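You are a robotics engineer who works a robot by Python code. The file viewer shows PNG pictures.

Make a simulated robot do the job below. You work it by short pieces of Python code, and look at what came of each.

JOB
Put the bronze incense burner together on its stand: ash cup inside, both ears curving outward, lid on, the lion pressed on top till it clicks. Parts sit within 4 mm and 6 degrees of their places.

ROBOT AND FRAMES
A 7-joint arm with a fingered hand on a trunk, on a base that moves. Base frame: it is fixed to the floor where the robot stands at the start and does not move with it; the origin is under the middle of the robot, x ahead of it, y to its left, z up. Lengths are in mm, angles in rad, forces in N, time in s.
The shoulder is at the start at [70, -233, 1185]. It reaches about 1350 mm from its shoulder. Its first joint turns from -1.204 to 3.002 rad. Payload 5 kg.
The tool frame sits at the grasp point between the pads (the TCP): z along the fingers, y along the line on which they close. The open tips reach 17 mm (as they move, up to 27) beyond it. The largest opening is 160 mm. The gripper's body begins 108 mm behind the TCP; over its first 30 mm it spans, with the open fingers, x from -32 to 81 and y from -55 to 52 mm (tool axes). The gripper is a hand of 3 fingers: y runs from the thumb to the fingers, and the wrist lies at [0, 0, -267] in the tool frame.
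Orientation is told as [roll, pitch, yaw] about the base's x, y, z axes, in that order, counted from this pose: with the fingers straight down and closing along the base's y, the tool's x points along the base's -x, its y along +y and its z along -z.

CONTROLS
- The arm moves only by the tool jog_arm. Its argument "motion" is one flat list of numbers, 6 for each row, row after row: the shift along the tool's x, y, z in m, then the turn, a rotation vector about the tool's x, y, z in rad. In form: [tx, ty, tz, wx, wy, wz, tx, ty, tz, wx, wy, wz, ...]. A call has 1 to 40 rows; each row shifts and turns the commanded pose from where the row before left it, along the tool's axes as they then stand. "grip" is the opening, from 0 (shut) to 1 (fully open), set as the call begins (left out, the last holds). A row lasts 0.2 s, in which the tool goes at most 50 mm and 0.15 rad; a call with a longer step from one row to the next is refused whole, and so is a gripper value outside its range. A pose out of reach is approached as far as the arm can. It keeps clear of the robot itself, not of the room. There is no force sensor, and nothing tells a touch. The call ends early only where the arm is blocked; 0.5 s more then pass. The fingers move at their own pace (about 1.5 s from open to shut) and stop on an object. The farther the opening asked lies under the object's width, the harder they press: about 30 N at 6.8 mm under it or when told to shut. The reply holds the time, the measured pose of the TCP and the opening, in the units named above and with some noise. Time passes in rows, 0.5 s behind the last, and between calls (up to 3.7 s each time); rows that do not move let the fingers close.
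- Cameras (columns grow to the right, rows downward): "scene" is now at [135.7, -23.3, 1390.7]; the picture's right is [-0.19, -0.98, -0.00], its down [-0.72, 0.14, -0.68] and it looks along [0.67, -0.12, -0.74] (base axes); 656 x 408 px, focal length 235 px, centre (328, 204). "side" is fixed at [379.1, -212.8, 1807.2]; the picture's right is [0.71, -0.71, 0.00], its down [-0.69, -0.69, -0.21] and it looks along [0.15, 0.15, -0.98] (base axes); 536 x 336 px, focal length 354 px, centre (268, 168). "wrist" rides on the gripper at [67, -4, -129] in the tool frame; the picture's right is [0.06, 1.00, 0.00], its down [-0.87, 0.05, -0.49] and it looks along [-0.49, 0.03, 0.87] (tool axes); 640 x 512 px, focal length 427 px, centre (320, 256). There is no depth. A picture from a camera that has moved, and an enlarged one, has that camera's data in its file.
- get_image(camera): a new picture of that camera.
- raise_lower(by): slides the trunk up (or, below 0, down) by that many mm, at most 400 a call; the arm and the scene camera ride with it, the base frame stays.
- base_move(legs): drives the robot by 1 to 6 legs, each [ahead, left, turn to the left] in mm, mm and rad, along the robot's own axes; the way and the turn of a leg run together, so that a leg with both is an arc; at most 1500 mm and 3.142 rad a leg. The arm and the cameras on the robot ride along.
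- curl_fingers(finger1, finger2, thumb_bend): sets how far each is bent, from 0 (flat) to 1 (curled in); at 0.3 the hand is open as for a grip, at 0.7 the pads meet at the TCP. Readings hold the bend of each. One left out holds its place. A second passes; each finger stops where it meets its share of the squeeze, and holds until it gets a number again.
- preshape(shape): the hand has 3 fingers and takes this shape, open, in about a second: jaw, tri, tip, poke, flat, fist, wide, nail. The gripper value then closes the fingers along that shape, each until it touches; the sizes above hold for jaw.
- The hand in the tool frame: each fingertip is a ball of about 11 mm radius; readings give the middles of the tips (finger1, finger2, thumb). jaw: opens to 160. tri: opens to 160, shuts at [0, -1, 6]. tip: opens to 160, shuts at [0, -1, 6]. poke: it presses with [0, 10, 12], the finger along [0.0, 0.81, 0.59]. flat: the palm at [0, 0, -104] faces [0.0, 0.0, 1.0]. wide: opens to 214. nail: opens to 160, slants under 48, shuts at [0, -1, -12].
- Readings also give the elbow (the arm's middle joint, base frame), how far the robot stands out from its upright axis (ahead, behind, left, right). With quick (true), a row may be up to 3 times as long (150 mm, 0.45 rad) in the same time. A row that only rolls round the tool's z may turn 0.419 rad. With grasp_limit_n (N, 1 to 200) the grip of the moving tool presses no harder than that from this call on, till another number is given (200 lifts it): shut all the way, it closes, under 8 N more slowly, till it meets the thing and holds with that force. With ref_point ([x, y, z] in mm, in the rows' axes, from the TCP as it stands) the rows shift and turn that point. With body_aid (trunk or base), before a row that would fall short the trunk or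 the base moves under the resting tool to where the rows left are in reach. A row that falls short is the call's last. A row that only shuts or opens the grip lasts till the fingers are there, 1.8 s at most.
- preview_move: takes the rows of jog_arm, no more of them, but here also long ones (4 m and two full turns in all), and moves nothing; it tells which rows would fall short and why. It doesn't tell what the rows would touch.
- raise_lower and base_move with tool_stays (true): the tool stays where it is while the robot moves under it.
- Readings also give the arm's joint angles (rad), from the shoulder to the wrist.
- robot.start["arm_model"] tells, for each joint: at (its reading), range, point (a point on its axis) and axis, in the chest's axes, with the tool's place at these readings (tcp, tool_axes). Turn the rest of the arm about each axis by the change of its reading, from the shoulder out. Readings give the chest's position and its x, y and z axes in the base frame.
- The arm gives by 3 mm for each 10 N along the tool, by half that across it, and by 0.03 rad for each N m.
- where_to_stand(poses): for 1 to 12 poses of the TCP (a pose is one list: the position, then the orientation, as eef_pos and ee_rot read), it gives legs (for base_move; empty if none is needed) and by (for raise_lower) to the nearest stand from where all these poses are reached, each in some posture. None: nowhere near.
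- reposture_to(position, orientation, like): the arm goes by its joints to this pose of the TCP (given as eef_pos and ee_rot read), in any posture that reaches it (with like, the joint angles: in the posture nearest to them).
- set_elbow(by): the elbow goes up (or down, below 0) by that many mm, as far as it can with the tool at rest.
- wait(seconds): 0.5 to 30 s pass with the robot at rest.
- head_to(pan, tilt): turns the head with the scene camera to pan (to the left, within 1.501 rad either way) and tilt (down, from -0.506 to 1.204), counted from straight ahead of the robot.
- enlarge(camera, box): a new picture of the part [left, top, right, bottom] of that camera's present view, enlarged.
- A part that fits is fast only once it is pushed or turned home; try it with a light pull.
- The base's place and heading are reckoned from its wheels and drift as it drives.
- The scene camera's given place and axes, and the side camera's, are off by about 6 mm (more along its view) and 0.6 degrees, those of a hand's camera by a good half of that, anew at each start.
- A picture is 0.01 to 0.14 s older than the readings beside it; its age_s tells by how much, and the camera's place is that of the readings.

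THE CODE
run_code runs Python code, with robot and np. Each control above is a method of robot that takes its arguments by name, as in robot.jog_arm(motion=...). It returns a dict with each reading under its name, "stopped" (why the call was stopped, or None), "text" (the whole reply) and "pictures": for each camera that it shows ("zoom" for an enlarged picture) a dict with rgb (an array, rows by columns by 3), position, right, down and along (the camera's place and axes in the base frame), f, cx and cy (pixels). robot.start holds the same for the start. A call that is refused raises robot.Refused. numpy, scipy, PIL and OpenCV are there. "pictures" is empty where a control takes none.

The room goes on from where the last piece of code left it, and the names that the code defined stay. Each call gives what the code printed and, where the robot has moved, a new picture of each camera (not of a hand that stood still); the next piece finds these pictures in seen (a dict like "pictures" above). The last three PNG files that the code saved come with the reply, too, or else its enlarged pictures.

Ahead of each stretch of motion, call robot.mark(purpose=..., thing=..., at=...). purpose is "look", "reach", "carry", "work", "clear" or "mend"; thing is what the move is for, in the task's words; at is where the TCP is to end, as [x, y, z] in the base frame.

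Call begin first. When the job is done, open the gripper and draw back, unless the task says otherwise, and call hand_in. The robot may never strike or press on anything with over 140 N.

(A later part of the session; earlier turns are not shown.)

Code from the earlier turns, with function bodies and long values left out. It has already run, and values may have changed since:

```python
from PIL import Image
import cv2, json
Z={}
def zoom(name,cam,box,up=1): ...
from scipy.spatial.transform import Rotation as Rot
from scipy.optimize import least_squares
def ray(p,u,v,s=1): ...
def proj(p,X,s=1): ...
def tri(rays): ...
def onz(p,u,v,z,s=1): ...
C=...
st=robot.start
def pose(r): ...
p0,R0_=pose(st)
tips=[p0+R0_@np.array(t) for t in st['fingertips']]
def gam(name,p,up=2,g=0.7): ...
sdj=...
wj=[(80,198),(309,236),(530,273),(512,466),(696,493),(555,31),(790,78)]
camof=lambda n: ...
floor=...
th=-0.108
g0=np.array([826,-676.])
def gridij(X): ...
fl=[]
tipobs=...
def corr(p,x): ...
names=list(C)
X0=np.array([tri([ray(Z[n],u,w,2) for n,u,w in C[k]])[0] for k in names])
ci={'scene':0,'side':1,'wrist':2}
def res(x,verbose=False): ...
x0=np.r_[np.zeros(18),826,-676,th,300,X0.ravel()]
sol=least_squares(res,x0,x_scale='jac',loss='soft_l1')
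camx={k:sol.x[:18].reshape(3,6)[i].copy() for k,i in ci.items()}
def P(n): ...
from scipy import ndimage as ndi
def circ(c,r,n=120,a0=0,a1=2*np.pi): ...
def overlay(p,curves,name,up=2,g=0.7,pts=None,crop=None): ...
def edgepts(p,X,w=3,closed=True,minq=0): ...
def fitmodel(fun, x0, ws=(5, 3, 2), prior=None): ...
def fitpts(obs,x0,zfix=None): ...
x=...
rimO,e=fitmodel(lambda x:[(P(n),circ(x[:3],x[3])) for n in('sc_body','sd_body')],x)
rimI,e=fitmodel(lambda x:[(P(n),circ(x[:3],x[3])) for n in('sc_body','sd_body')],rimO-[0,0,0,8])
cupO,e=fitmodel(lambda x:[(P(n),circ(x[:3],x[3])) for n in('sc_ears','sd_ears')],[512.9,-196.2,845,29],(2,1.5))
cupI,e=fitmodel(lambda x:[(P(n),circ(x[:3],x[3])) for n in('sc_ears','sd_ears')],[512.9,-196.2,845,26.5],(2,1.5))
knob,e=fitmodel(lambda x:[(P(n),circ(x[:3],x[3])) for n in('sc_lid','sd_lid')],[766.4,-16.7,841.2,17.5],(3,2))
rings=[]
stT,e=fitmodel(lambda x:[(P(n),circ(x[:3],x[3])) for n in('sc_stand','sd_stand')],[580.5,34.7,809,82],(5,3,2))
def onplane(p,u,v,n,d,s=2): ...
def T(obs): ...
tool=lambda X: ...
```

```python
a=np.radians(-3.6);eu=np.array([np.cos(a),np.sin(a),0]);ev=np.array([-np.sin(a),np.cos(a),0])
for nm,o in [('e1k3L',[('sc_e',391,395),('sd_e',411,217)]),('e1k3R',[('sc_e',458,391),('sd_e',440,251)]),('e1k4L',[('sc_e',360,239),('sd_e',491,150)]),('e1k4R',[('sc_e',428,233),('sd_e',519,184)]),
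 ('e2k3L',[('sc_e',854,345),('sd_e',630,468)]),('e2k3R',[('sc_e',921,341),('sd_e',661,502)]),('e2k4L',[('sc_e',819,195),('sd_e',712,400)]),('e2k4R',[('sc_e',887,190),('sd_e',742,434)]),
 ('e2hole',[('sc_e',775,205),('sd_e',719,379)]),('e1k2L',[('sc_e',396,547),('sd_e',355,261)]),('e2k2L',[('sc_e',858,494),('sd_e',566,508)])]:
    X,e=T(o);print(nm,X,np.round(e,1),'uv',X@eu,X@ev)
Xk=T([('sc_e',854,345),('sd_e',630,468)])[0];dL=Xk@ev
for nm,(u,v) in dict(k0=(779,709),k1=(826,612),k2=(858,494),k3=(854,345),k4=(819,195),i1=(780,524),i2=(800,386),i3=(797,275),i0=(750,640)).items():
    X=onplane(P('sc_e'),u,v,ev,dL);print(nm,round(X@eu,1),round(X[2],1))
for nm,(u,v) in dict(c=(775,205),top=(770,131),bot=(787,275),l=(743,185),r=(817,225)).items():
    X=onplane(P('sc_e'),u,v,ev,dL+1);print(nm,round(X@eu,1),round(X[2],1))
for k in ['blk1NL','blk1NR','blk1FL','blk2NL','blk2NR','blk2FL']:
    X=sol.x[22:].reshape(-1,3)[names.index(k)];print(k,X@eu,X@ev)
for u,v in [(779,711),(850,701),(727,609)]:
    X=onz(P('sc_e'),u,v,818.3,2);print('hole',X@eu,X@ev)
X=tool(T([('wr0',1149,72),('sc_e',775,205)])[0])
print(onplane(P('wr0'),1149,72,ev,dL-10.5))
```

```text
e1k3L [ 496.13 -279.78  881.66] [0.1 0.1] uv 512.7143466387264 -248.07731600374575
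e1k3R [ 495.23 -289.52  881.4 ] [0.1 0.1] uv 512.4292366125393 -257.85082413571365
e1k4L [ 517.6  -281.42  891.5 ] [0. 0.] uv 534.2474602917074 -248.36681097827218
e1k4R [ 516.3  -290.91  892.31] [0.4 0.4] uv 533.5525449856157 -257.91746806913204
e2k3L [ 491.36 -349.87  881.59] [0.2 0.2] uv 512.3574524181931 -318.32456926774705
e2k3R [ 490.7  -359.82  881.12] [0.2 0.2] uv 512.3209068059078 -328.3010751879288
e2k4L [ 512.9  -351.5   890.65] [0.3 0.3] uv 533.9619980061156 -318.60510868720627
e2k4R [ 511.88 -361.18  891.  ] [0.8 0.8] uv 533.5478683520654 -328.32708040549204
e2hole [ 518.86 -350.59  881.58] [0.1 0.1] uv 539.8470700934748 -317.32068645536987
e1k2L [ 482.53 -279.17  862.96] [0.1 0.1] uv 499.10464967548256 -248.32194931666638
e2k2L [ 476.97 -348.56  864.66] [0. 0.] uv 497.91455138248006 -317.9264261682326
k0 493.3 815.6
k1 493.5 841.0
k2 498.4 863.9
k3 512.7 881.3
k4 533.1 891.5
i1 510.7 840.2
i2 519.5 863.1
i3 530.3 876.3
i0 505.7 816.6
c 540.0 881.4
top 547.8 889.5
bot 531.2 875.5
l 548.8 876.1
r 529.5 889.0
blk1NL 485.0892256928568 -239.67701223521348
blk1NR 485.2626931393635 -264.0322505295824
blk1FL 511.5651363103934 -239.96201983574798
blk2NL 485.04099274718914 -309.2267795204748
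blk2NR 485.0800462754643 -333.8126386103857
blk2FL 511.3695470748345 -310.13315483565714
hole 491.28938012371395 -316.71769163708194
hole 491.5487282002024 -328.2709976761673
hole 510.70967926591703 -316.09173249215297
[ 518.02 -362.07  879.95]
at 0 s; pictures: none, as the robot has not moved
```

```python
rs=[robot.get_image(camera='wrist') for i in range(5)]
for r in rs: print(r.get('eef_pos'),r.get('ee_rot'),r.get('clock'),r['pictures']['wrist']['position'],np.round(r['pictures']['wrist']['along'],4).tolist())
print(rs[0]['text'])
RD=np.diag([-1.,1,-1])
def Ry(yaw,roll=0,pitch=0): return Rot.from_euler('xyz',[roll,pitch,yaw],degrees=True).as_matrix()@RD
cmd={'p':p0.copy(),'R':R0_.copy()}
def rows_from(poses,start=None):
    p,R=(cmd['p'],cmd['R']) if start is None else start
    out=[]
    for q,S in poses:
        out+=list(R.T@(q-p)/1000)+list(Rot.from_matrix(R.T@S).as_rotvec());p,R=q,S
    return [float(v) for v in out]
W=[(np.array([689.6,-283.7,1010]),Ry(19)),(np.array([689.6,-283.7,916]),Ry(19)),(np.array([689.6,-283.7,980]),Ry(19)),(np.array([580,35,980]),Ry(90)),(np.array([580,35,945]),Ry(90)),
(np.array([580,35,1050]),Ry(90)),(np.array([512,-196,840]),Ry(45)),(np.array([580,35,1050]),Ry(45)),(np.array([510,-286,880]),Ry(-4)),(np.array([580,150,1000]),Ry(86)),(np.array([510,-356,880]),Ry(-4)),(np.array([580,-80,1000]),Ry(-94)),(np.array([766,-16,840]),Ry(90)),(np.array([736,96,820]),Ry(-44))]
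print(robot.preview_move(motion=rows_from(W[:8]))['text'])
print(robot.preview_move(motion=rows_from(W[8:12]))['text'])
print(robot.preview_move(motion=rows_from(W[12:]))['text'])
```

```text
None None None [ 525.8 -542.9 1194.2] [0.4891, 0.0311, -0.8717]
None None None [ 525.8 -542.9 1194.2] [0.4891, 0.0311, -0.8717]
None None None [ 525.8 -542.9 1194.2] [0.4891, 0.0311, -0.8717]
None None None [ 525.8 -542.9 1194.2] [0.4891, 0.0311, -0.8717]
None None None [ 525.8 -542.9 1194.2] [0.4891, 0.0311, -0.8717]
taken
would fall short: row 4, 5, 6, 7, 8 (row 4: joint 1, 2, 5 at its end (1 is at the shoulder); short by 135.0 mm and 0.506 rad; another posture of the arm reaches the last pose; with body_aid the robot looks for a place from which the rows are in reach)
fingertips at the last pose, as now bent (base frame): [[504.0, 89.0, 1044.0], [525.0, 111.0, 1044.0], [643.0, -29.0, 1046.0]]
would fall short: row 2, 3, 4 (row 2: joint 1, 2 at its end (1 is at the shoulder); short by 251.0 mm and 0.855 rad; another posture of the arm reaches the last pose; with body_aid the robot looks for a place from which the rows are in reach)
fingertips at the last pose, as now bent (base frame): [[669.0, -70.0, 994.0], [667.0, -100.0, 994.0], [487.0, -72.0, 996.0]]
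would fall short: row 1, 2 (row 1: joint 1, 2 at its end (1 is at the shoulder); short by 149.0 mm and 0.384 rad; another posture of the arm reaches the last pose; with body_aid the robot looks for a place from which the rows are in reach)
fingertips at the last pose, as now bent (base frame): [[786.0, 172.0, 814.0], [808.0, 152.0, 814.0], [671.0, 31.0, 816.0]]
at 0 s; pictures: scene, wrist, side
```

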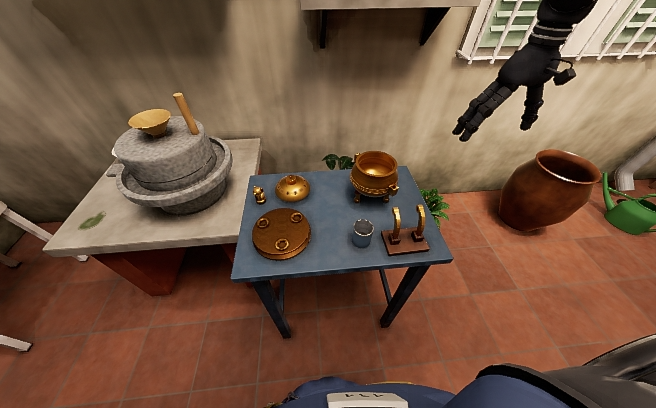

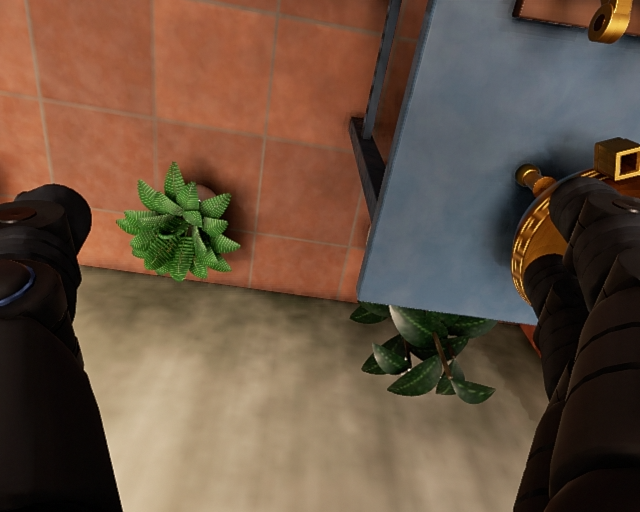

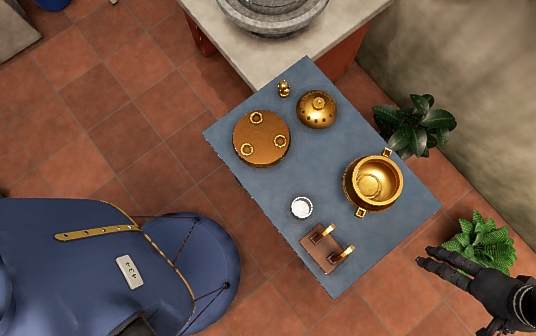

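```python
am=st['arm_model'];qa=np.array(am['at']);rng=np.array(am['range']);ap=np.array(am['point']);ax=np.array(am['axis']);ax/=np.linalg.norm(ax,axis=1)[:,None]
tcp0=np.array(am['tcp']);ta=np.array(am['tool_axes']).T
def fk(q,full=False):
    R=np.eye(3);t=np.zeros(3);pts=[];axs=[]
    for i in range(7):
        pts.append(R@ap[i]+t);axs.append(R@ax[i])
        Ri=Rot.from_rotvec(ax[i]*(q[i]-qa[i])).as_matrix()
        t=R@(ap[i]-Ri@ap[i])+t;R=R@Ri
    if full:return R@tcp0+t,R@ta,np.array(pts),np.array(axs)
    return R@tcp0+t,R@ta
ch0=np.array([5,-10,1180.])
print(fk(qa)[0]+st['chest position'],fk(np.zeros(7),True))
def ik(p,R,q,ch,it=60,qpref=None,k=0.1):
    q=q.copy()
    for _ in range(it):
        t,S,pts,axs=fk(q,True)
        e=np.r_[(p-ch-t)/300,Rot.from_matrix(R@S.T).as_rotvec()]
        J=np.r_[np.cross(axs,t-pts).T/300,axs.T]
        Jp=J.T@np.linalg.inv(J@J.T+1e-4*np.eye(6))
        dq=Jp@e
        mid=rng.mean(1);hw=(rng[:,1]-rng[:,0])/2
        g=-((q-mid)/hw)**5/hw if qpref is None else (qpref-q)
        dq+=(np.eye(7)-Jp@J)@g*k
        dq*=min(1,.3/np.abs(dq).max())
        q=np.clip(q+dq,rng[:,0],rng[:,1])
    return q,np.linalg.norm(e),pts[3]+ch
for dz in [0,150,300]:
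    q=qa.copy();print('dz',dz)
    ch=ch0+[0,0,dz]
    q,e,el=ik(p0+[0,0,dz],R0_,q,ch,200,k=.3);print(q,e,el)
    for p,R in W:
        q,e,el=ik(p,R,q,ch,100,k=.3);print(p,q,round(e,3),el,round(np.minimum(q-rng[:,0],rng[:,1]-q).min(),2))
print(robot.where_to_stand(poses=[[*map(float,p),0,0,float(Rot.from_matrix(R@RD).as_euler('xyz')[2])] for p,R in W[1:13]])['text'])
```

```text
[ 589.  -535.2 1075.7] (array([   70.39,  -234.17, -1344.92]), array([[-0.  ,  1.  ,  0.  ],
       [ 1.  ,  0.  , -0.01],
       [-0.01,  0.  , -1.  ]]), array([[   66.8 ,  -138.9 ,     1.5 ],
       [   66.82,  -226.8 ,     1.9 ],
       [   67.24,  -227.72,  -166.65],
       [  105.97,  -229.85,  -559.64],
       [   69.4 ,  -232.16,  -983.88],
       [   69.66,  -232.74, -1078.21],
       [   69.8 ,  -232.97, -1133.11]]), array([[ 0.  , -1.  ,  0.01],
       [-1.  ,  0.  , -0.  ],
       [ 0.  , -0.01, -1.  ],
       [ 0.  , -1.  ,  0.01],
       [-1.  , -0.  , -0.  ],
       [ 0.  , -1.  ,  0.01],
       [ 0.  , -0.01, -1.  ]]))
dz 0
[-0.2   2.3   0.14  2.02 -1.11  0.59  0.72] 7.817948222426432e-06 [ 183.54 -649.14 1548.46]
[ 689.6 -283.7 1010. ] [-0.7   2.47  0.73  2.01 -1.09  0.49  0.84] 0.0 [ 386.62 -565.12 1513.49] 0.1
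[ 689.6 -283.7  916. ] [-0.84  2.46  0.72  2.03 -1.03  0.35  0.87] 0.0 [ 425.67 -570.88 1464.78] 0.11
[ 689.6 -283.7  980. ] [-0.75  2.46  0.73  2.02 -1.07  0.45  0.85] 0.0 [ 399.06 -568.04 1498.18] 0.1
[580  35 980] [-0.95  2.57  1.19  2.15 -1.1   0.4   0.25] 0.431 [ 477.38 -511.8  1458.9 ] 0.0
[580  35 945] [-1.    2.57  1.18  2.16 -1.09  0.34  0.26] 0.446 [ 491.59 -512.11 1436.5 ] 0.0
[ 580   35 1050] [-0.84  2.57  1.22  2.12 -1.11  0.53  0.23] 0.408 [ 445.87 -511.32 1500.59] 0.0
[ 512 -196  840] [-0.95  2.5   0.81  2.43 -0.98  0.08  0.83] 0.0 [ 465.29 -549.83 1434.93] 0.07
[ 580   35 1050] [-0.84  2.57  1.22  2.12 -1.11  0.53  1.01] 0.408 [ 445.88 -511.31 1500.58] 0.0
[ 510 -286  880] [-0.74  2.35  0.63  2.44 -0.98  0.16  1.49] 0.0 [ 368.46 -621.17 1466.69] 0.07
[ 580  150 1000] [-0.96  2.57  1.27  2.06 -1.09  0.43  0.43] 0.782 [ 480.48 -511.03 1455.07] 0.0
[ 510 -356  880] [-0.61  2.25  0.45  2.41 -0.98  0.17  1.32] 0.0 [ 309.66 -661.24 1464.99] 0.1
[ 580  -80 1000] [-0.89  2.57  1.16  2.22 -1.17  0.42  3.  ] 0.273 [ 462.59 -512.13 1479.1 ] 0.0
[766 -16 840] [-1.15  2.57  1.02  1.78 -1.07  0.28 -0.13] 0.559 [ 525.6  -514.83 1365.19] 0.0
[736  96 820] [-1.15  2.57  1.08  1.81 -1.06  0.24  2.38] 0.896 [ 525.35 -513.85 1367.28] 0.0
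dz 150
[-0.2   2.3   0.14  2.02 -1.11  0.59  0.72] 7.817948222426432e-06 [ 183.54 -649.14 1698.46]
[ 689.6 -283.7 1010. ] [-0.92  2.46  0.7   2.03 -0.98  0.27  0.88] 0.0 [ 448.74 -569.83 1584.58] 0.1
[ 689.6 -283.7  916. ] [-1.06  2.48  0.67  2.   -0.9   0.15  0.87] 0.0 [ 486.15 -561.5  1531.19] 0.08
[ 689.6 -283.7  980. ] [-0.97  2.47  0.69  2.02 -0.96  0.23  0.88] 0.0 [ 460.92 -568.03 1567.95] 0.1
[580  35 980] [-1.15  2.57  1.1   2.16 -1.06  0.14  0.26] 0.527 [ 525.23 -513.47 1518.15] 0.0
[580  35 945] [-1.15  2.57  1.06  2.15 -1.03  0.08  0.26] 0.584 [ 525.42 -514.07 1516.79] 0.0
[ 580   35 1050] [-1.07  2.57  1.15  2.16 -1.08  0.26  0.26] 0.471 [ 508.12 -512.57 1556.43] 0.0
[ 512 -196  840] [-1.15  2.57  0.69  2.33 -0.85 -0.19  0.76] 0.132 [ 525.37 -521.61 1505.08] 0.0
[ 580   35 1050] [-1.07  2.57  1.15  2.16 -1.08  0.26  1.05] 0.471 [ 508.14 -512.56 1556.4 ] 0.0
[ 510 -286  880] [-1.04  2.4   0.56  2.36 -0.85 -0.13  1.44] 0.0 [ 456.73 -600.6  1522.46] 0.11
[ 580  150 1000] [-1.15  2.57  1.18  2.09 -1.07  0.18  0.45] 0.889 [ 524.73 -512.4  1520.94] 0.0
[ 510 -356  880] [-0.95  2.29  0.42  2.34 -0.83 -0.11  1.27] 0.0 [ 400.58 -648.57 1529.88] 0.18
[ 580  -80 1000] [-1.12  2.57  1.07  2.23 -1.11  0.14  3.  ] 0.266 [ 519.89 -513.81 1530.19] 0.0
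[766 -16 840] [-1.15  2.57  0.89  1.77 -0.9   0.14 -0.12] 0.836 [ 525.81 -517.17 1511.06] 0.0
[736  96 820] [-1.15  2.57  0.96  1.81 -0.91  0.08  2.38] 1.178 [ 525.74 -515.86 1513.27] 0.0
dz 300
[-0.2   2.3   0.14  2.02 -1.11  0.59  0.72] 7.817948222426432e-06 [ 183.54 -649.14 1848.46]
[ 689.6 -283.7 1010. ] [-1.15  2.5   0.65  1.96 -0.85  0.09  0.86] 0.0 [ 507.02 -553.07 1647.4 ] 0.0
[ 689.6 -283.7  916. ] [-1.15  2.57  0.57  1.9  -0.71  0.02  0.86] 0.323 [ 524.64 -524.69 1651.84] 0.0
[ 689.6 -283.7  980. ] [-1.15  2.52  0.62  1.94 -0.8   0.06  0.86] 0.092 [ 513.71 -543.16 1648.28] 0.0
[580  35 980] [-1.15  2.57  0.94  2.13 -0.92 -0.08  0.23] 0.842 [ 525.77 -516.15 1662.75] 0.0
[580  35 945] [-1.15  2.57  0.91  2.11 -0.89 -0.12  0.22] 0.937 [ 525.8  -516.79 1661.67] 0.0
[ 580   35 1050] [-1.15  2.57  1.01  2.14 -0.98  0.02  0.25] 0.673 [ 525.6  -514.87 1665.12] 0.0
[ 512 -196  840] [-1.15  2.57  0.57  2.2  -0.67 -0.35  0.68] 0.71 [ 524.61 -524.82 1651.72] 0.0
[ 580   35 1050] [-1.15  2.57  1.01  2.14 -0.98  0.02  1.03] 0.673 [ 525.6  -514.87 1665.12] 0.0
[ 510 -286  880] [-1.15  2.52  0.45  2.22 -0.63 -0.3   1.37] 0.37 [ 509.68 -551.7  1642.92] 0.0
[ 580  150 1000] [-1.15  2.57  1.04  2.09 -0.95 -0.04  0.44] 1.158 [ 525.52 -514.48 1665.91] 0.0
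[ 510 -356  880] [-1.15  2.41  0.36  2.18 -0.59 -0.27  1.21] 0.229 [ 474.44 -602.86 1625.81] 0.0
[ 580  -80 1000] [-1.15  2.57  0.92  2.17 -0.99 -0.08  3.  ] 0.494 [ 525.79 -516.47 1662.2 ] 0.0
[766 -16 840] [-1.15  2.57  0.78  1.73 -0.74  0.01 -0.12] 1.26 [ 525.68 -519.55 1657.62] 0.0
[736  96 820] [-1.15  2.57  0.85  1.78 -0.77 -0.07  2.37] 1.576 [ 525.8  -517.97 1659.83] 0.0
legs: []
by: 0.0
at 0 s; pictures: scene, wrist, side
```

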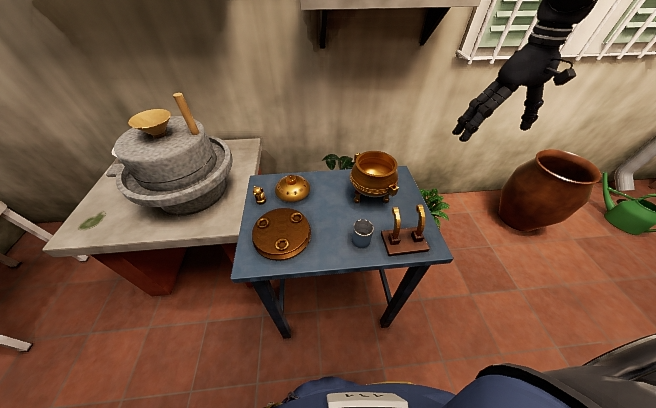

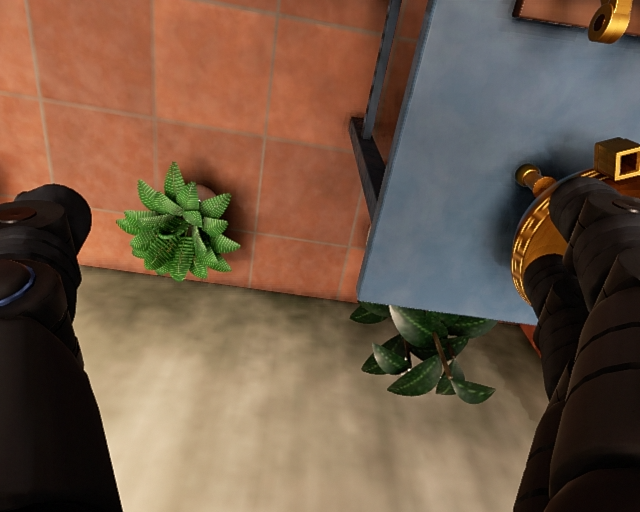

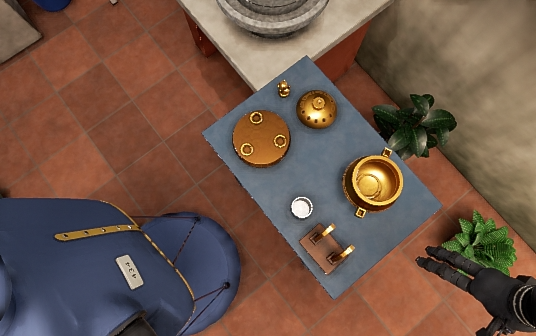

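```python
rs_=np.random.default_rng(0)
def marg(q):return np.minimum(q-rng[:,0],rng[:,1]-q).min()
for dz in [0,150,300]:
    print('dz',dz);ch=ch0+[0,0,dz]
    q=np.array([2.2,0.8,-2.0,2.0,-1,.4,.8])
    q,e,el=ik(W[0][0],W[0][1],q,ch,200,k=.3)
    for p,R in W:
        q,e,el=ik(p,R,q,ch,100,k=.3);print(p,q,round(e,3),el,round(marg(q),2))
print(robot.reposture_to.__doc__)
```

```text
dz 0
[ 689.6 -283.7 1010. ] [ 2.33  0.74 -2.24  2.   -1.25  0.45  0.81] 0.0 [ 400.76 -593.58 1467.33] 0.22
[ 689.6 -283.7  916. ] [ 2.16  0.78 -2.2   2.02 -1.22  0.29  0.83] 0.0 [ 434.31 -607.06 1402.04] 0.25
[ 689.6 -283.7  980. ] [ 2.28  0.76 -2.23  2.01 -1.24  0.4   0.82] 0.0 [ 411.94 -598.72 1447.03] 0.23
[580  35 980] [ 2.22  0.29 -1.98  2.12 -1.07  0.43  0.24] 0.0 [ 516.18 -363.59 1503.54] 0.39
[580  35 945] [ 2.17  0.28 -1.99  2.13 -1.06  0.36  0.25] 0.0 [ 533.92 -359.26 1479.29] 0.38
[ 580   35 1050] [ 2.32  0.31 -1.95  2.09 -1.08  0.55  0.22] 0.0 [ 478.64 -370.63 1547.38] 0.39
[ 512 -196  840] [ 2.04  0.73 -2.12  2.42 -1.16  0.07  0.82] 0.0 [ 471.99 -586.97 1366.82] 0.09
[ 580   35 1050] [ 2.32  0.31 -1.95  2.09 -1.08  0.55  1.  ] 0.0 [ 478.69 -370.67 1547.31] 0.39
[ 510 -286  880] [ 2.17  0.94 -2.17  2.44 -1.25  0.15  1.48] 0.0 [ 376.73 -672.34 1367.02] 0.08
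[ 580  150 1000] [ 2.23  0.1  -1.92  1.97 -1.04  0.5   0.39] 0.0 [ 522.5  -254.62 1518.88] 0.42
[ 510 -356  880] [ 2.21  1.1  -2.21  2.41 -1.33  0.15  1.3 ] 0.0 [ 311.29 -722.76 1334.97] 0.11
[ 580  -80 1000] [ 2.19  0.53 -1.91  2.21 -1.24  0.42  3.  ] 0.298 [ 487.3  -490.6  1464.62] 0.0
[766 -16 840] [ 1.95  0.3  -2.1   1.73 -1.1   0.3  -0.16] 0.0 [ 585.72 -369.36 1369.76] 0.37
[736  96 820] [ 1.9   0.14 -2.04  1.68 -1.11  0.28  2.3 ] 0.0 [ 608.36 -280.19 1346.82] 0.35
dz 150
[ 689.6 -283.7 1010. ] [ 2.05  0.79 -2.17  2.01 -1.2   0.2   0.83] 0.0 [ 451.72 -611.89 1510.6 ] 0.26
[ 689.6 -283.7  916. ] [ 1.87  0.8  -2.12  1.98 -1.18  0.06  0.8 ] 0.0 [ 474.74 -615.77 1436.62] 0.29
[ 689.6 -283.7  980. ] [ 2.    0.79 -2.16  2.   -1.2   0.16  0.82] 0.0 [ 460.   -613.66 1487.57] 0.27
[580  35 980] [ 1.98  0.26 -2.04  2.12 -1.06  0.16  0.24] 0.0 [ 584.59 -345.34 1537.44] 0.4
[580  35 945] [ 1.92  0.25 -2.05  2.1  -1.07  0.1   0.23] 0.0 [ 596.8  -342.06 1505.9 ] 0.4
[ 580   35 1050] [ 2.1   0.27 -2.01  2.13 -1.06  0.28  0.25] 0.0 [ 555.37 -353.51 1595.59] 0.38
[ 512 -196  840] [ 1.71  0.72 -2.12  2.32 -1.15 -0.22  0.73] 0.0 [ 512.95 -583.73 1376.25] 0.2
[ 580   35 1050] [ 2.1   0.27 -2.01  2.13 -1.06  0.28  1.04] 0.0 [ 555.41 -353.56 1595.49] 0.38
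[ 510 -286  880] [ 1.8   0.94 -2.13  2.36 -1.21 -0.16  1.41] 0.0 [ 422.62 -672.53 1395.2 ] 0.16
[ 580  150 1000] [ 2.    0.06 -1.98  1.97 -1.05  0.25  0.39] 0.0 [ 589.21 -234.28 1553.88] 0.42
[ 510 -356  880] [ 1.79  1.11 -2.1   2.33 -1.25 -0.15  1.24] 0.0 [ 348.3  -725.15 1376.5 ] 0.19
[ 580  -80 1000] [ 1.93  0.52 -1.95  2.22 -1.23  0.13  3.  ] 0.305 [ 549.85 -483.85 1497.44] 0.0
[766 -16 840] [ 1.7   0.3  -2.07  1.65 -1.1   0.1  -0.23] 0.0 [ 616.11 -368.72 1389.26] 0.37
[736  96 820] [ 1.65  0.13 -2.02  1.58 -1.12  0.07  2.22] 0.0 [ 632.63 -276.89 1360.65] 0.34
dz 300
[ 689.6 -283.7 1010. ] [ 1.75  0.8  -2.09  1.94 -1.16 -0.01  0.77] 0.0 [ 483.94 -615.85 1540.28] 0.3
[ 689.6 -283.7  916. ] [ 1.55  0.79 -2.01  1.85 -1.13 -0.13  0.7 ] 0.0 [ 490.78 -612.17 1459.94] 0.33
[ 689.6 -283.7  980. ] [ 1.69  0.8  -2.06  1.91 -1.15 -0.05  0.75] 0.0 [ 487.32 -615.21 1514.92] 0.31
[580  35 980] [ 1.71  0.24 -2.08  2.02 -1.08 -0.07  0.16] 0.0 [ 622.42 -336.88 1543.27] 0.39
[580  35 945] [ 1.65  0.24 -2.08  1.98 -1.08 -0.12  0.13] 0.0 [ 625.21 -337.1  1507.05] 0.38
[ 580   35 1050] [ 1.84  0.24 -2.06  2.08 -1.07  0.03  0.21] 0.0 [ 609.65 -338.95 1613.28] 0.4
[ 512 -196  840] [ 1.36  0.73 -2.02  2.12 -1.12 -0.43  0.54] 0.0 [ 499.57 -586.86 1375.17] 0.34
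[ 580   35 1050] [ 1.84  0.24 -2.06  2.08 -1.07  0.03  0.99] 0.0 [ 609.66 -339.   1613.17] 0.4
[ 510 -286  880] [ 1.4   0.94 -1.99  2.18 -1.15 -0.39  1.25] 0.0 [ 424.52 -669.41 1408.75] 0.32
[ 580  150 1000] [ 1.74  0.04 -2.04  1.89 -1.08  0.02  0.32] 0.0 [ 629.04 -223.03 1561.  ] 0.39
[ 510 -356  880] [ 1.35  1.09 -1.91  2.16 -1.16 -0.38  1.08] 0.0 [ 355.2  -717.44 1407.24] 0.31
[ 580  -80 1000] [ 1.63  0.51 -1.95  2.13 -1.24 -0.13  3.  ] 0.223 [ 578.75 -480.76 1502.93] 0.0
[766 -16 840] [ 1.44  0.28 -2.    1.47 -1.1  -0.08 -0.37] 0.0 [ 614.15 -361.67 1397.04] 0.37
[736  96 820] [ 1.38  0.12 -1.96  1.39 -1.13 -0.11  2.05] 0.0 [ 621.14 -270.57 1363.48] 0.33
None
at 0 s; pictures: none, as the robot has not moved
```

```python
qh,e,el=ik(np.array([689.6,-283.7,1020]),Ry(19),np.array([2.33,.74,-2.24,2,-1.25,.45,.81]),ch0,200,k=.3);print(qh)
for s in np.linspace(0,1,9):
    t,S,pts,_=fk(qa+(qh-qa)*s,True);print(t+ch0,S[:,2],pts[3]+ch0)
# profile envelope of the body from silhouette rays
for u,v in [(335,262),(310,290),(290,330),(272,375),(262,420),(878,348),(888,385),(893,440)]:
    print((u,v),[round(float(np.linalg.norm(onz(P('sc_body'),u,v,z,2)[:2]-rimO[:2])),1) for z in range(915,860,-5)])
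# inner features seen from above
for nm,pts in dict(ledge=[(540,161),(727,345),(660,203),(700,450)],ringO=[(480,273),(588,385),(490,493),(560,305)],ringI=[(478,280),(582,385),(490,484)],floor=[(470,293),(569,390),(540,320)]).items():
    x,e=fitpts([(P('sd_body'),pts)],[*rimO[:2],870,40])
    s=least_squares(lambda x:[np.linalg.norm(onz(P('sd_body'),u,v,x[0],2)[:2]-rimO[:2])-x[1] for u,v in pts],[870,40]);print(nm,s.x,s.fun)
```

```text
[ 2.35  0.74 -2.24  1.99 -1.25  0.46  0.81]
[ 591.6 -538.3 1071.2] [ 0.   -0.01 -1.  ] [ 184.1 -674.1 1518.1]
[ 541.41 -607.92 1041.76] [ 0.08  0.15 -0.99] [  83.69 -737.05 1439.74]
[ 525.15 -605.41  979.22] [ 0.13  0.33 -0.93] [  44.46 -778.93 1330.97]
[ 547.79 -542.01  922.4 ] [ 0.13  0.49 -0.86] [  71.87 -797.84 1227.83]
[ 588.94 -442.76  895.91] [ 0.06  0.6  -0.8 ] [ 152.29 -793.64 1163.78]
[ 625.08 -340.26  900.09] [-0.03  0.6  -0.8 ] [ 257.33 -767.85 1160.38]
[ 648.48 -266.46  922.28] [-0.1   0.49 -0.87] [ 352.35 -723.23 1221.89]
[ 667.69 -244.68  957.6 ] [-0.09  0.28 -0.96] [ 405.82 -663.29 1335.15]
[ 689.6 -283.7 1020. ] [ 0.  0. -1.] [ 396.95 -591.67 1474.  ]
(335, 262) [64.2, 64.5, 65.5, 67.1, 69.2, 71.9, 75.0, 78.5, 82.4, 86.6, 91.1]
(310, 290) [70.3, 69.6, 69.5, 69.9, 71.0, 72.5, 74.6, 77.1, 80.1, 83.4, 87.1]
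(290, 330) [77.7, 75.9, 74.5, 73.7, 73.3, 73.5, 74.2, 75.4, 77.0, 79.1, 81.6]
(272, 375) [87.5, 84.7, 82.4, 80.4, 78.8, 77.7, 77.0, 76.7, 76.9, 77.6, 78.7]
(262, 420) [97.2, 93.9, 90.8, 88.0, 85.5, 83.3, 81.5, 80.1, 79.0, 78.4, 78.2]
(878, 348) [64.7, 65.0, 66.0, 67.5, 69.6, 72.3, 75.4, 78.9, 82.7, 86.9, 91.3]
(888, 385) [70.2, 69.4, 69.2, 69.5, 70.4, 71.9, 73.9, 76.3, 79.2, 82.4, 86.0]
(893, 440) [79.7, 77.6, 75.9, 74.7, 74.0, 73.8, 74.1, 74.9, 76.1, 77.8, 80.0]
ledge [910.7   52.43] [ 0.45 -1.21  0.84 -0.08]
ringO [836.4   34.83] [-0.24 -1.13  0.18  1.19]
ringI [835.82  32.2 ] [ 0.24 -0.18 -0.05]
floor [834.98  28.36] [ 0.05 -0.15  0.1 ]
at 0 s; pictures: none, as the robot has not moved
```

```python
tp=np.array([680,-300,1090.])
qh,e,el=ik(tp,Ry(19),qh,ch0,200,k=.3);print(qh)
for s in np.linspace(0,1,9):
    t,S,pts,_=fk(qa+(qh-qa)*s,True);tt=[t+ch0+S@np.array(x) for x in st['fingertips']];print(t+ch0,tt[0],tt[1],tt[2])
```

```text
[ 2.49  0.73 -2.29  1.97 -1.28  0.58  0.75]
[ 591.6 -538.3 1071.2] [ 576.78 -448.08 1062.83] [ 606.98 -447.68 1063.76] [ 591.88 -630.14 1066.92]
[ 539.82 -607.52 1047.45] [ 542.56 -516.04 1054.82] [ 572.14 -521.71 1057.25] [ 523.56 -695.59 1026.66]
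[ 524.4  -602.94  990.02] [ 532.97 -515.49 1016.66] [ 561.96 -523.75 1018.66] [ 503.17 -683.26  950.63]
[ 549.45 -537.47  940.38] [ 553.3  -456.2   982.94] [ 582.65 -463.31  983.99] [ 532.74 -609.95  886.34]
[ 592.1  -437.86  923.29] [ 584.36 -361.91  974.29] [ 614.42 -364.89  975.06] [ 585.88 -505.74  861.59]
[ 627.75 -337.85  937.3 ] [ 605.51 -264.3   987.55] [ 635.59 -261.72  988.72] [ 634.95 -406.09  876.1 ]
[ 649.54 -269.44  968.89] [ 613.55 -194.9  1008.64] [ 642.73 -187.19 1010.04] [ 670.27 -342.68  917.32]
[ 665.95 -254.65 1014.7 ] [ 621.2  -176.95 1034.43] [ 649.46 -166.32 1035.41] [ 696.25 -335.25  982.44]
[ 680. -300. 1090.] [ 636.51 -219.47 1082.6 ] [ 664.94 -209.26 1083.4 ] [ 710.17 -386.69 1084.8 ]
at 0 s; pictures: none, as the robot has not moved
```

```python
LOG=[]
def rep(r):
    LOG.append(r)
    print('stopped',r['stopped'],'| pos',r['eef_pos'],'rot',np.degrees(r['ee_rot']),'w',r['gripper_width'],'q',r['joint angles'],'chest',r['chest position'],'t',r['clock'])
    print('   tips',r['fingertips'],'bend',r['bend'])
tp=np.array([680,-300,1100.])
qh,e,el=ik(tp,Ry(19),qh,ch0,200,k=.3)
robot.mark(purpose='reach',thing='burner body',at=[689.6,-283.7,917])
try:
    r=robot.reposture_to(position=tp.tolist(),orientation=[0,0,float(np.radians(19))],like=qh.tolist());rep(r);print(r['text'])
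    cmd['p']=tp.copy();cmd['R']=Ry(19)
except robot.Refused as ex: print('refused',ex)
```

```text
stopped None | pos [679.4, -301.5, 1100.4] rot [ 0.    0.17 19.02] w 160.1 q [2.506, 0.721, -2.295, 1.967, -1.295, 0.593, 0.745] chest [4.5, -5.4, 1184.8] t 13.4
   tips [[15.3, 90.0, 5.5], [-14.7, 90.1, 6.0], [-0.3, -91.8, 5.2]] bend [0.3, 0.3, 0.3]
clock: 13.4
eef_pos: [679.4, -301.5, 1100.4]
ee_rot: [0.0, 0.003, 0.332]
gripper_width: 160.1
shape: jaw
bend: [0.3, 0.3, 0.3]
fingertips: [[15.3, 90.0, 5.5], [-14.7, 90.1, 6.0], [-0.3, -91.8, 5.2]]
joint angles: [2.506, 0.721, -2.295, 1.967, -1.295, 0.593, 0.745]
elbow: [350.0, -586.1, 1527.6]
trunk travel left (down, up): [-575.0, 365.0]
robot x, y, heading: [-0.7, 3.2, -0.005]
stands out: [744.0, 280.0, 280.0, 688.0]
chest position: [4.5, -5.4, 1184.8]
chest axes: [[1.0, 0.0, -0.0037], [0.0, 1.0, 0.0042], [0.0037, -0.0042, 1.0]]
head pan, tilt: [-0.19, 0.824]
at 13 s; pictures: scene, wrist, side
```

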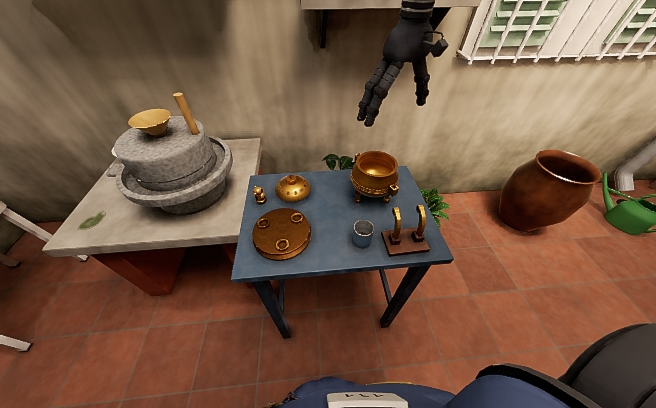

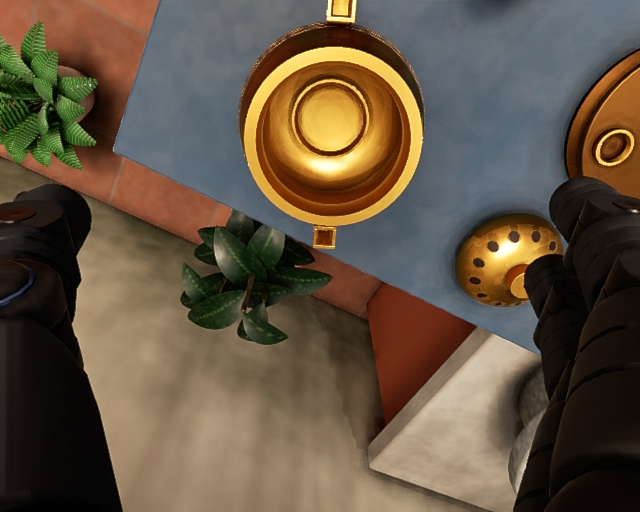

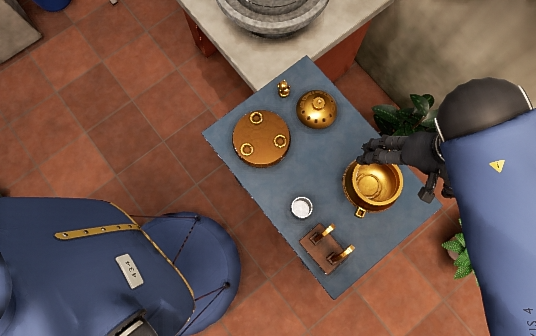

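```python
def camtool(r,w):
    p,R=pose(r);return R.T@(w['position']-p),R.T@np.c_[w['right'],w['down'],w['along']]
np.set_printoptions(precision=4)
print(camtool(st,Z['w0']));print(camtool(r,seen['wrist']))
np.set_printoptions(precision=2)
print({k:np.round(v,4).tolist() for k,v in seen['scene'].items() if k!='rgb'})
Rc0=np.c_[Z['w0']['right'],Z['w0']['down'],Z['w0']['along']]
wx=np.r_[Rc0.T@camx['wrist'][:3],Rc0.T@camx['wrist'][3:]]   # correction in the camera's own axes
def Wc(p,x=None):
    x=wx if x is None else x
    Rc=np.c_[p['right'],p['down'],p['along']]
    return corr(p,np.r_[Rc@x[:3],Rc@x[3:]])
Z['w1']=seen['wrist'];RW={'w0':st,'w1':r}
zoom('w1b','wrist',[170,0,490,256]);zoom('sc_h1','scene',[330,55,460,136]);zoom('sd_h1','side',[335,120,450,192])
Z['sc1']=seen['scene']
p=Wc(Z['w1b'])
overlay(p,[circ(rimO,rimO[3]),circ(rimI,rimI[3])],'a')
x,e=fitmodel(lambda x:[(p,circ(x[:3],rimO[3])),(p,circ(x[:3],rimI[3]))],rimO[:3],(8,5,3,2));print(x,x-rimO[:3],e)
p1,R1=pose(r);tp1=[p1+R1@np.array(t) for t in r['fingertips']]
def sph(p,c,rad=11,n=40):
    d=c-p['position'];d/=np.linalg.norm(d);a=np.cross(d,p['right']);a/=np.linalg.norm(a);b=np.cross(d,a)
    t=np.linspace(0,2*np.pi,n,endpoint=False);return c+rad*(np.outer(np.cos(t),a)+np.outer(np.sin(t),b))
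overlay(P('sc_h1'),[sph(P('sc_h1'),t) for t in tp1],'b');overlay(P('sd_h1'),[sph(P('sd_h1'),t) for t in tp1],'c')
```

```text
(array([  67.3,   -2.8, -127.5]), array([[ 0.062 , -0.8701, -0.4891],
       [ 0.9981,  0.0537,  0.0311],
       [-0.0007, -0.49  ,  0.8717]]))
(array([  65.5266,   -2.3999, -129.004 ]), array([[ 0.0635, -0.8693, -0.4903],
       [ 0.998 ,  0.0537,  0.0341],
       [-0.0033, -0.4914,  0.8709]]))
{'position': [137.0, -21.7, 1390.9], 'right': [-0.1893, -0.9819, -0.0034], 'down': [-0.723, 0.1418, -0.6762], 'along': [0.6644, -0.1256, -0.7367], 'f': 235.3, 'cx': 328.0, 'cy': 204.0, 'age_s': 0.027}
w1b (512, 640, 3) {'position': array([ 618.6, -325. , 1229.6]), 'right': array([-0.39,  0.92,  0.  ]), 'down': array([0.81, 0.33, 0.49]), 'along': array([ 0.45,  0.19, -0.87]), 'f': 854.4, 'cx': 300.0, 'cy': 512.0, 'age_s': 0.034}
sc_h1 (408, 656, 3) {'position': array([ 137. ,  -21.7, 1390.9]), 'right': array([-0.19, -0.98, -0.  ]), 'down': array([-0.72,  0.14, -0.68]), 'along': array([ 0.66, -0.13, -0.74]), 'f': 1185.2, 'cx': -9.5, 'cy': 750.5, 'age_s': 0.027}
sd_h1 (336, 536, 3) {'position': array([ 379.1, -212.8, 1807.2]), 'right': array([ 0.71, -0.71,  0.  ]), 'down': array([-0.69, -0.69, -0.21]), 'along': array([ 0.15,  0.15, -0.98]), 'f': 1650.8, 'cx': -312.3, 'cy': 223.9, 'age_s': 0.081}
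[ 690.45 -284.74  923.08] [ 0.86 -0.99  1.14] 0.1928944720693656
at 13 s; pictures: a.png, b.png, c.png
```

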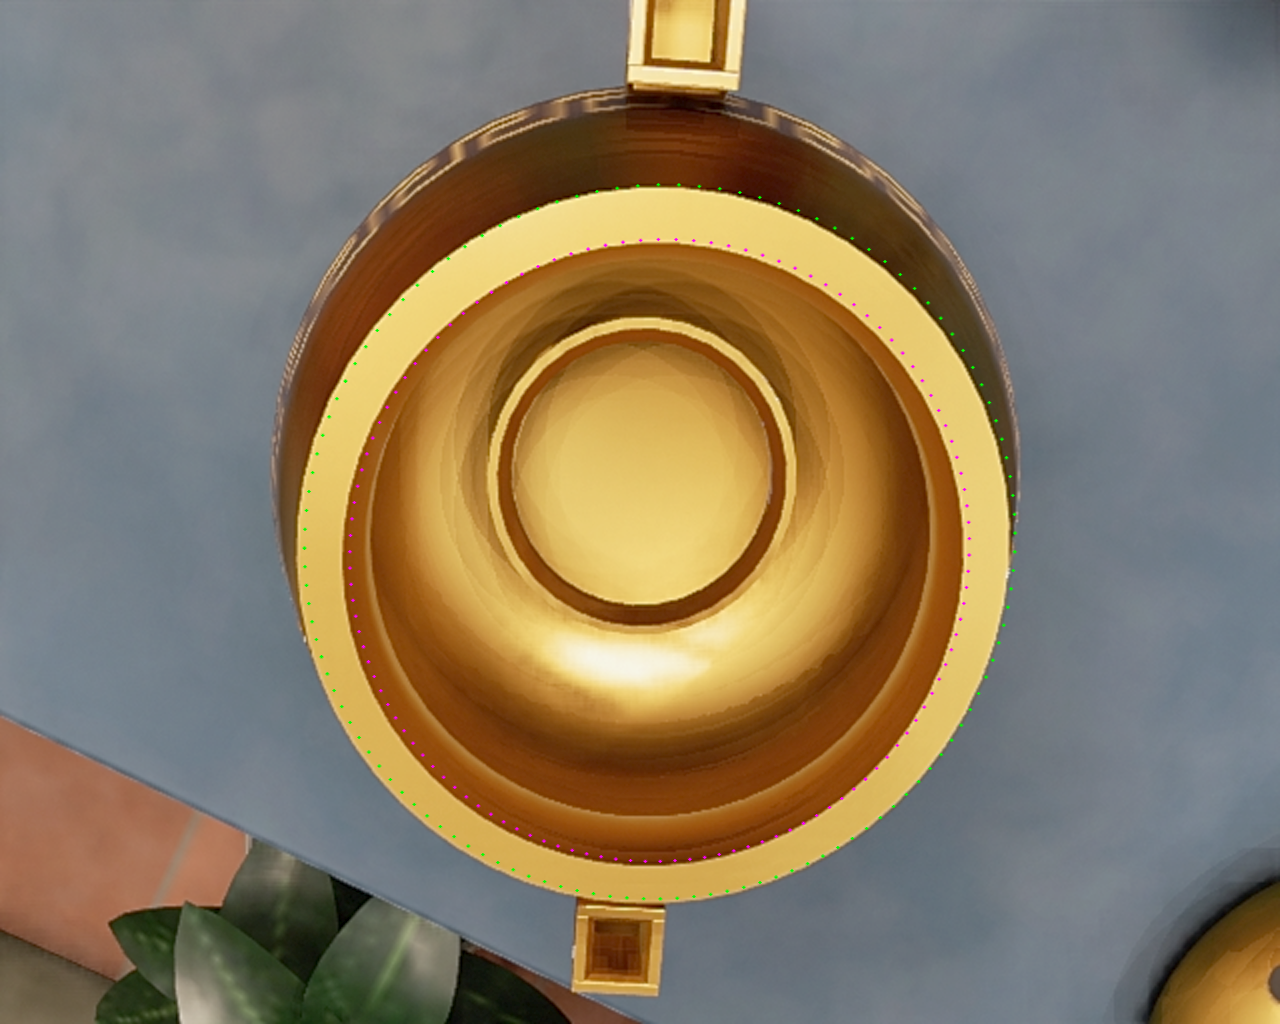

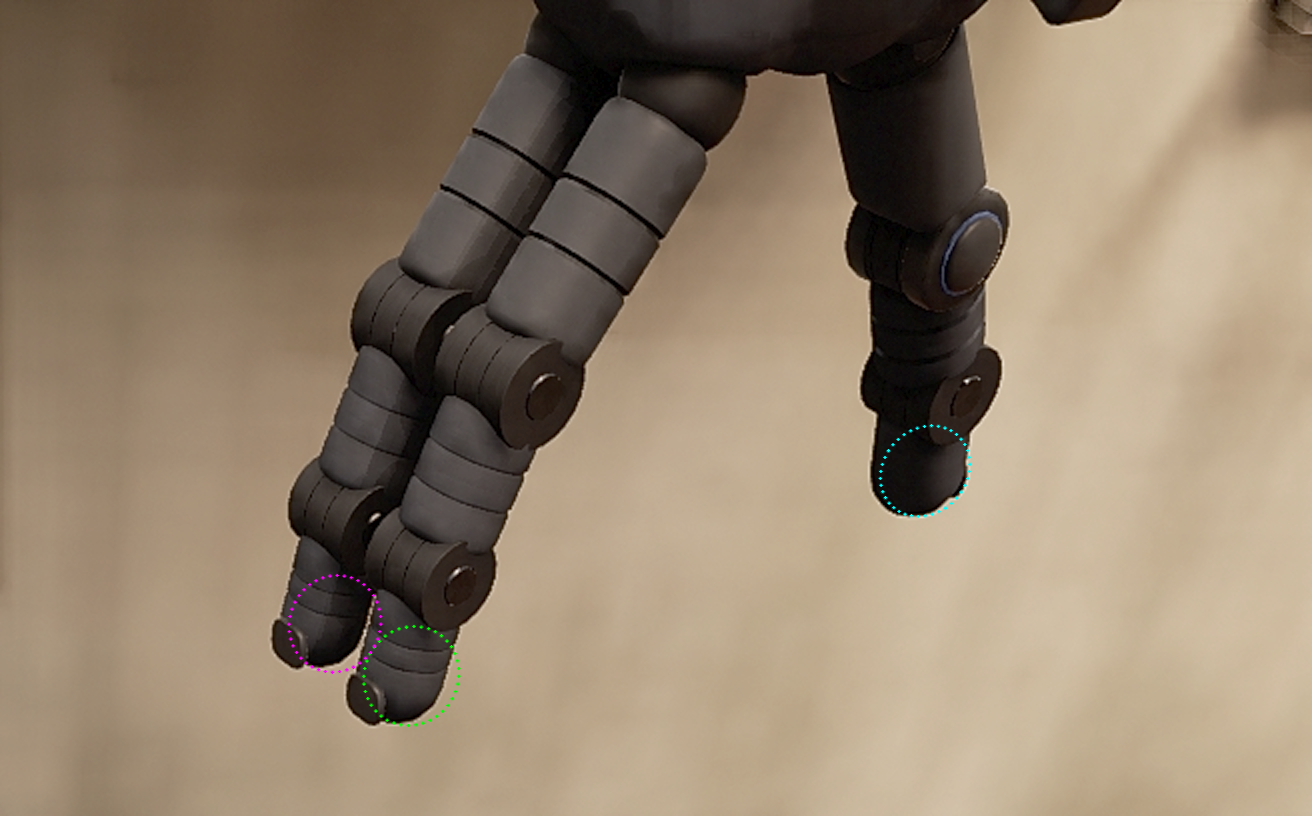

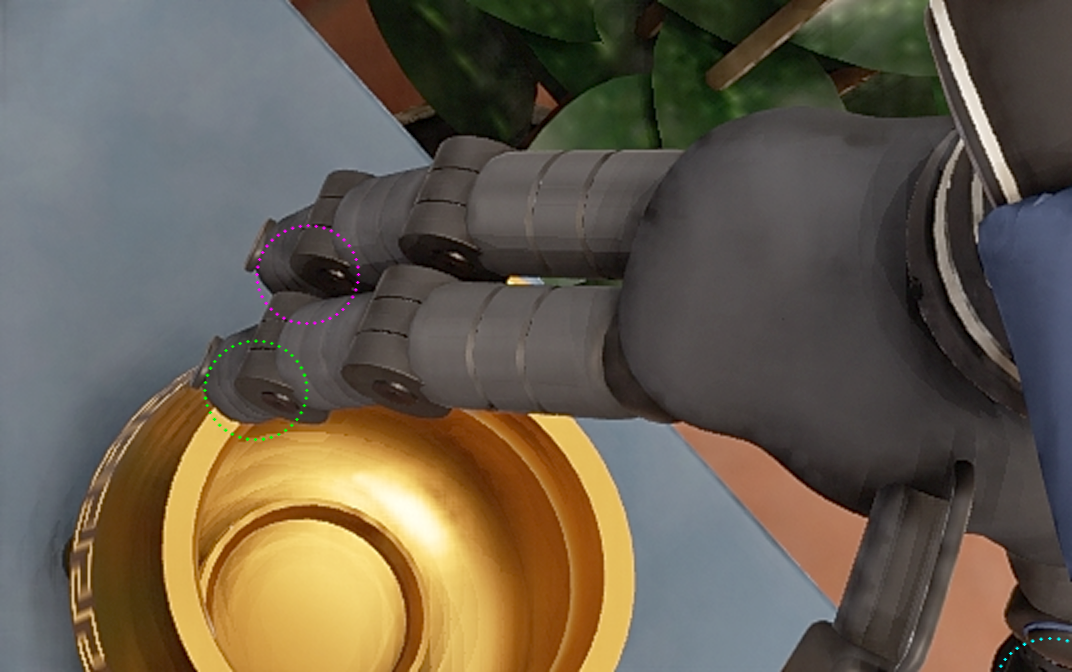

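```python
import io,contextlib
def qz(name,cam,box):
    p=robot.enlarge(camera=cam,box=[int(round(b)) for b in box])['pictures']['zoom'];Z[name]=p;return p
Rs0=np.c_[Z['sc0']['right'],Z['sc0']['down'],Z['sc0']['along']]
sx=np.r_[Rs0.T@camx['scene'][:3],Rs0.T@camx['scene'][3:]]
def P(n):
    c=camof(n)
    return Wc(Z[n]) if c=='wrist' else Wc(Z[n],sx) if c=='scene' else corr(Z[n],camx['side'])
qz('sc_st1','scene',[235,203,330,263]);qz('sc_b1','scene',[330,143,430,205])
for rr_ in rings:
    x,e=fitmodel(lambda x:[(P('sc_st1'),circ([x[0],x[1],rr_[2]],rr_[3]))],rr_[:2],(4,2));print(x-rr_[:2],e)
x,e=fitmodel(lambda x:[(P('sc_b1'),circ([x[0],x[1],rimO[2]],rimO[3]))],rimO[:2],(4,2));print(x-rimO[:2],e)
for nm,o in [('nail1',[('sc_h1',365,699),('sd_h1',206,362)]),('nail2',[('sc_h1',288,643),('sd_h1',261,244)]),('mid',[('sc_h1',545,397),('sd_h1',391,390)]),('dist',[('sc_h1',461,586),('sd_h1',277,402)])]:
    X,e=T(o);print(nm,R1.T@(X-p1),np.round(e,1))
for nm,o in [('nail1',C['nail1']),('nail2',C['nail2']),('mid',[('sc_hand',530,475),('sd_hand',322,319)]),('dist',[('sc_hand',375,652),('sd_hand',210,261)])]:
    X,e=T(o);print(nm,R0_.T@(X-p0),np.round(e,1))
p=P('w1b')
for nm,x0 in [('ringO',[*rimO[:2],836,34.8]),('ringI',[*rimO[:2],836,32.2]),('floor',[*rimO[:2],830,29]),('ledge',[*rimO[:2],908,52.4])]:
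    x0=np.array(x0)+[.86,-1,1.1,0]
    x,e=fitmodel(lambda x:[(p,circ(x[:3]+[.86,-1,1.1],x[3])),(P('sd_body'),circ(x[:3],x[3],60,-1.2,1.9))],x0,(3,2));print(nm,x,e)
Image.fromarray(Z['w1']['rgb']).resize((1280,1024),Image.LANCZOS).save('a.png')
```

```text
[-0.06 -0.01] 0.10000331817591479
[-0.05  0.01] 0.005213536721051144
[-0.06 -0.07] 0.0034645898244469366
[-0.09 -0.03] 0.19083485087636431
nail1 [ 13.46 101.95   8.64] [0.4 0.4]
nail2 [-17.54 101.83   8.9 ] [0.3 0.3]
mid [ 25.37  73.56 -59.47] [0.8 0.8]
dist [ 24.68  88.01 -20.41] [0.5 0.5]
nail1 [ 15.31 100.19   9.28] [0. 0.]
nail2 [-14.92 100.12   9.02] [0. 0.]
mid [ 26.98  71.26 -58.3 ] [0.3 0.3]
dist [ 25.58  85.32 -19.14] [0.2 0.2]
ringO [ 689.35 -283.64  838.12   34.52] 0.16048989175399228
ringI [ 689.41 -283.63  838.34   32.36] 0.14032442404253528
floor [ 689.6  -283.54  830.83   29.3 ] 0.246614382393463
ledge [ 690.03 -283.79  904.48   52.72] 0.3760200321729552
at 13 s; pictures: a.png
```

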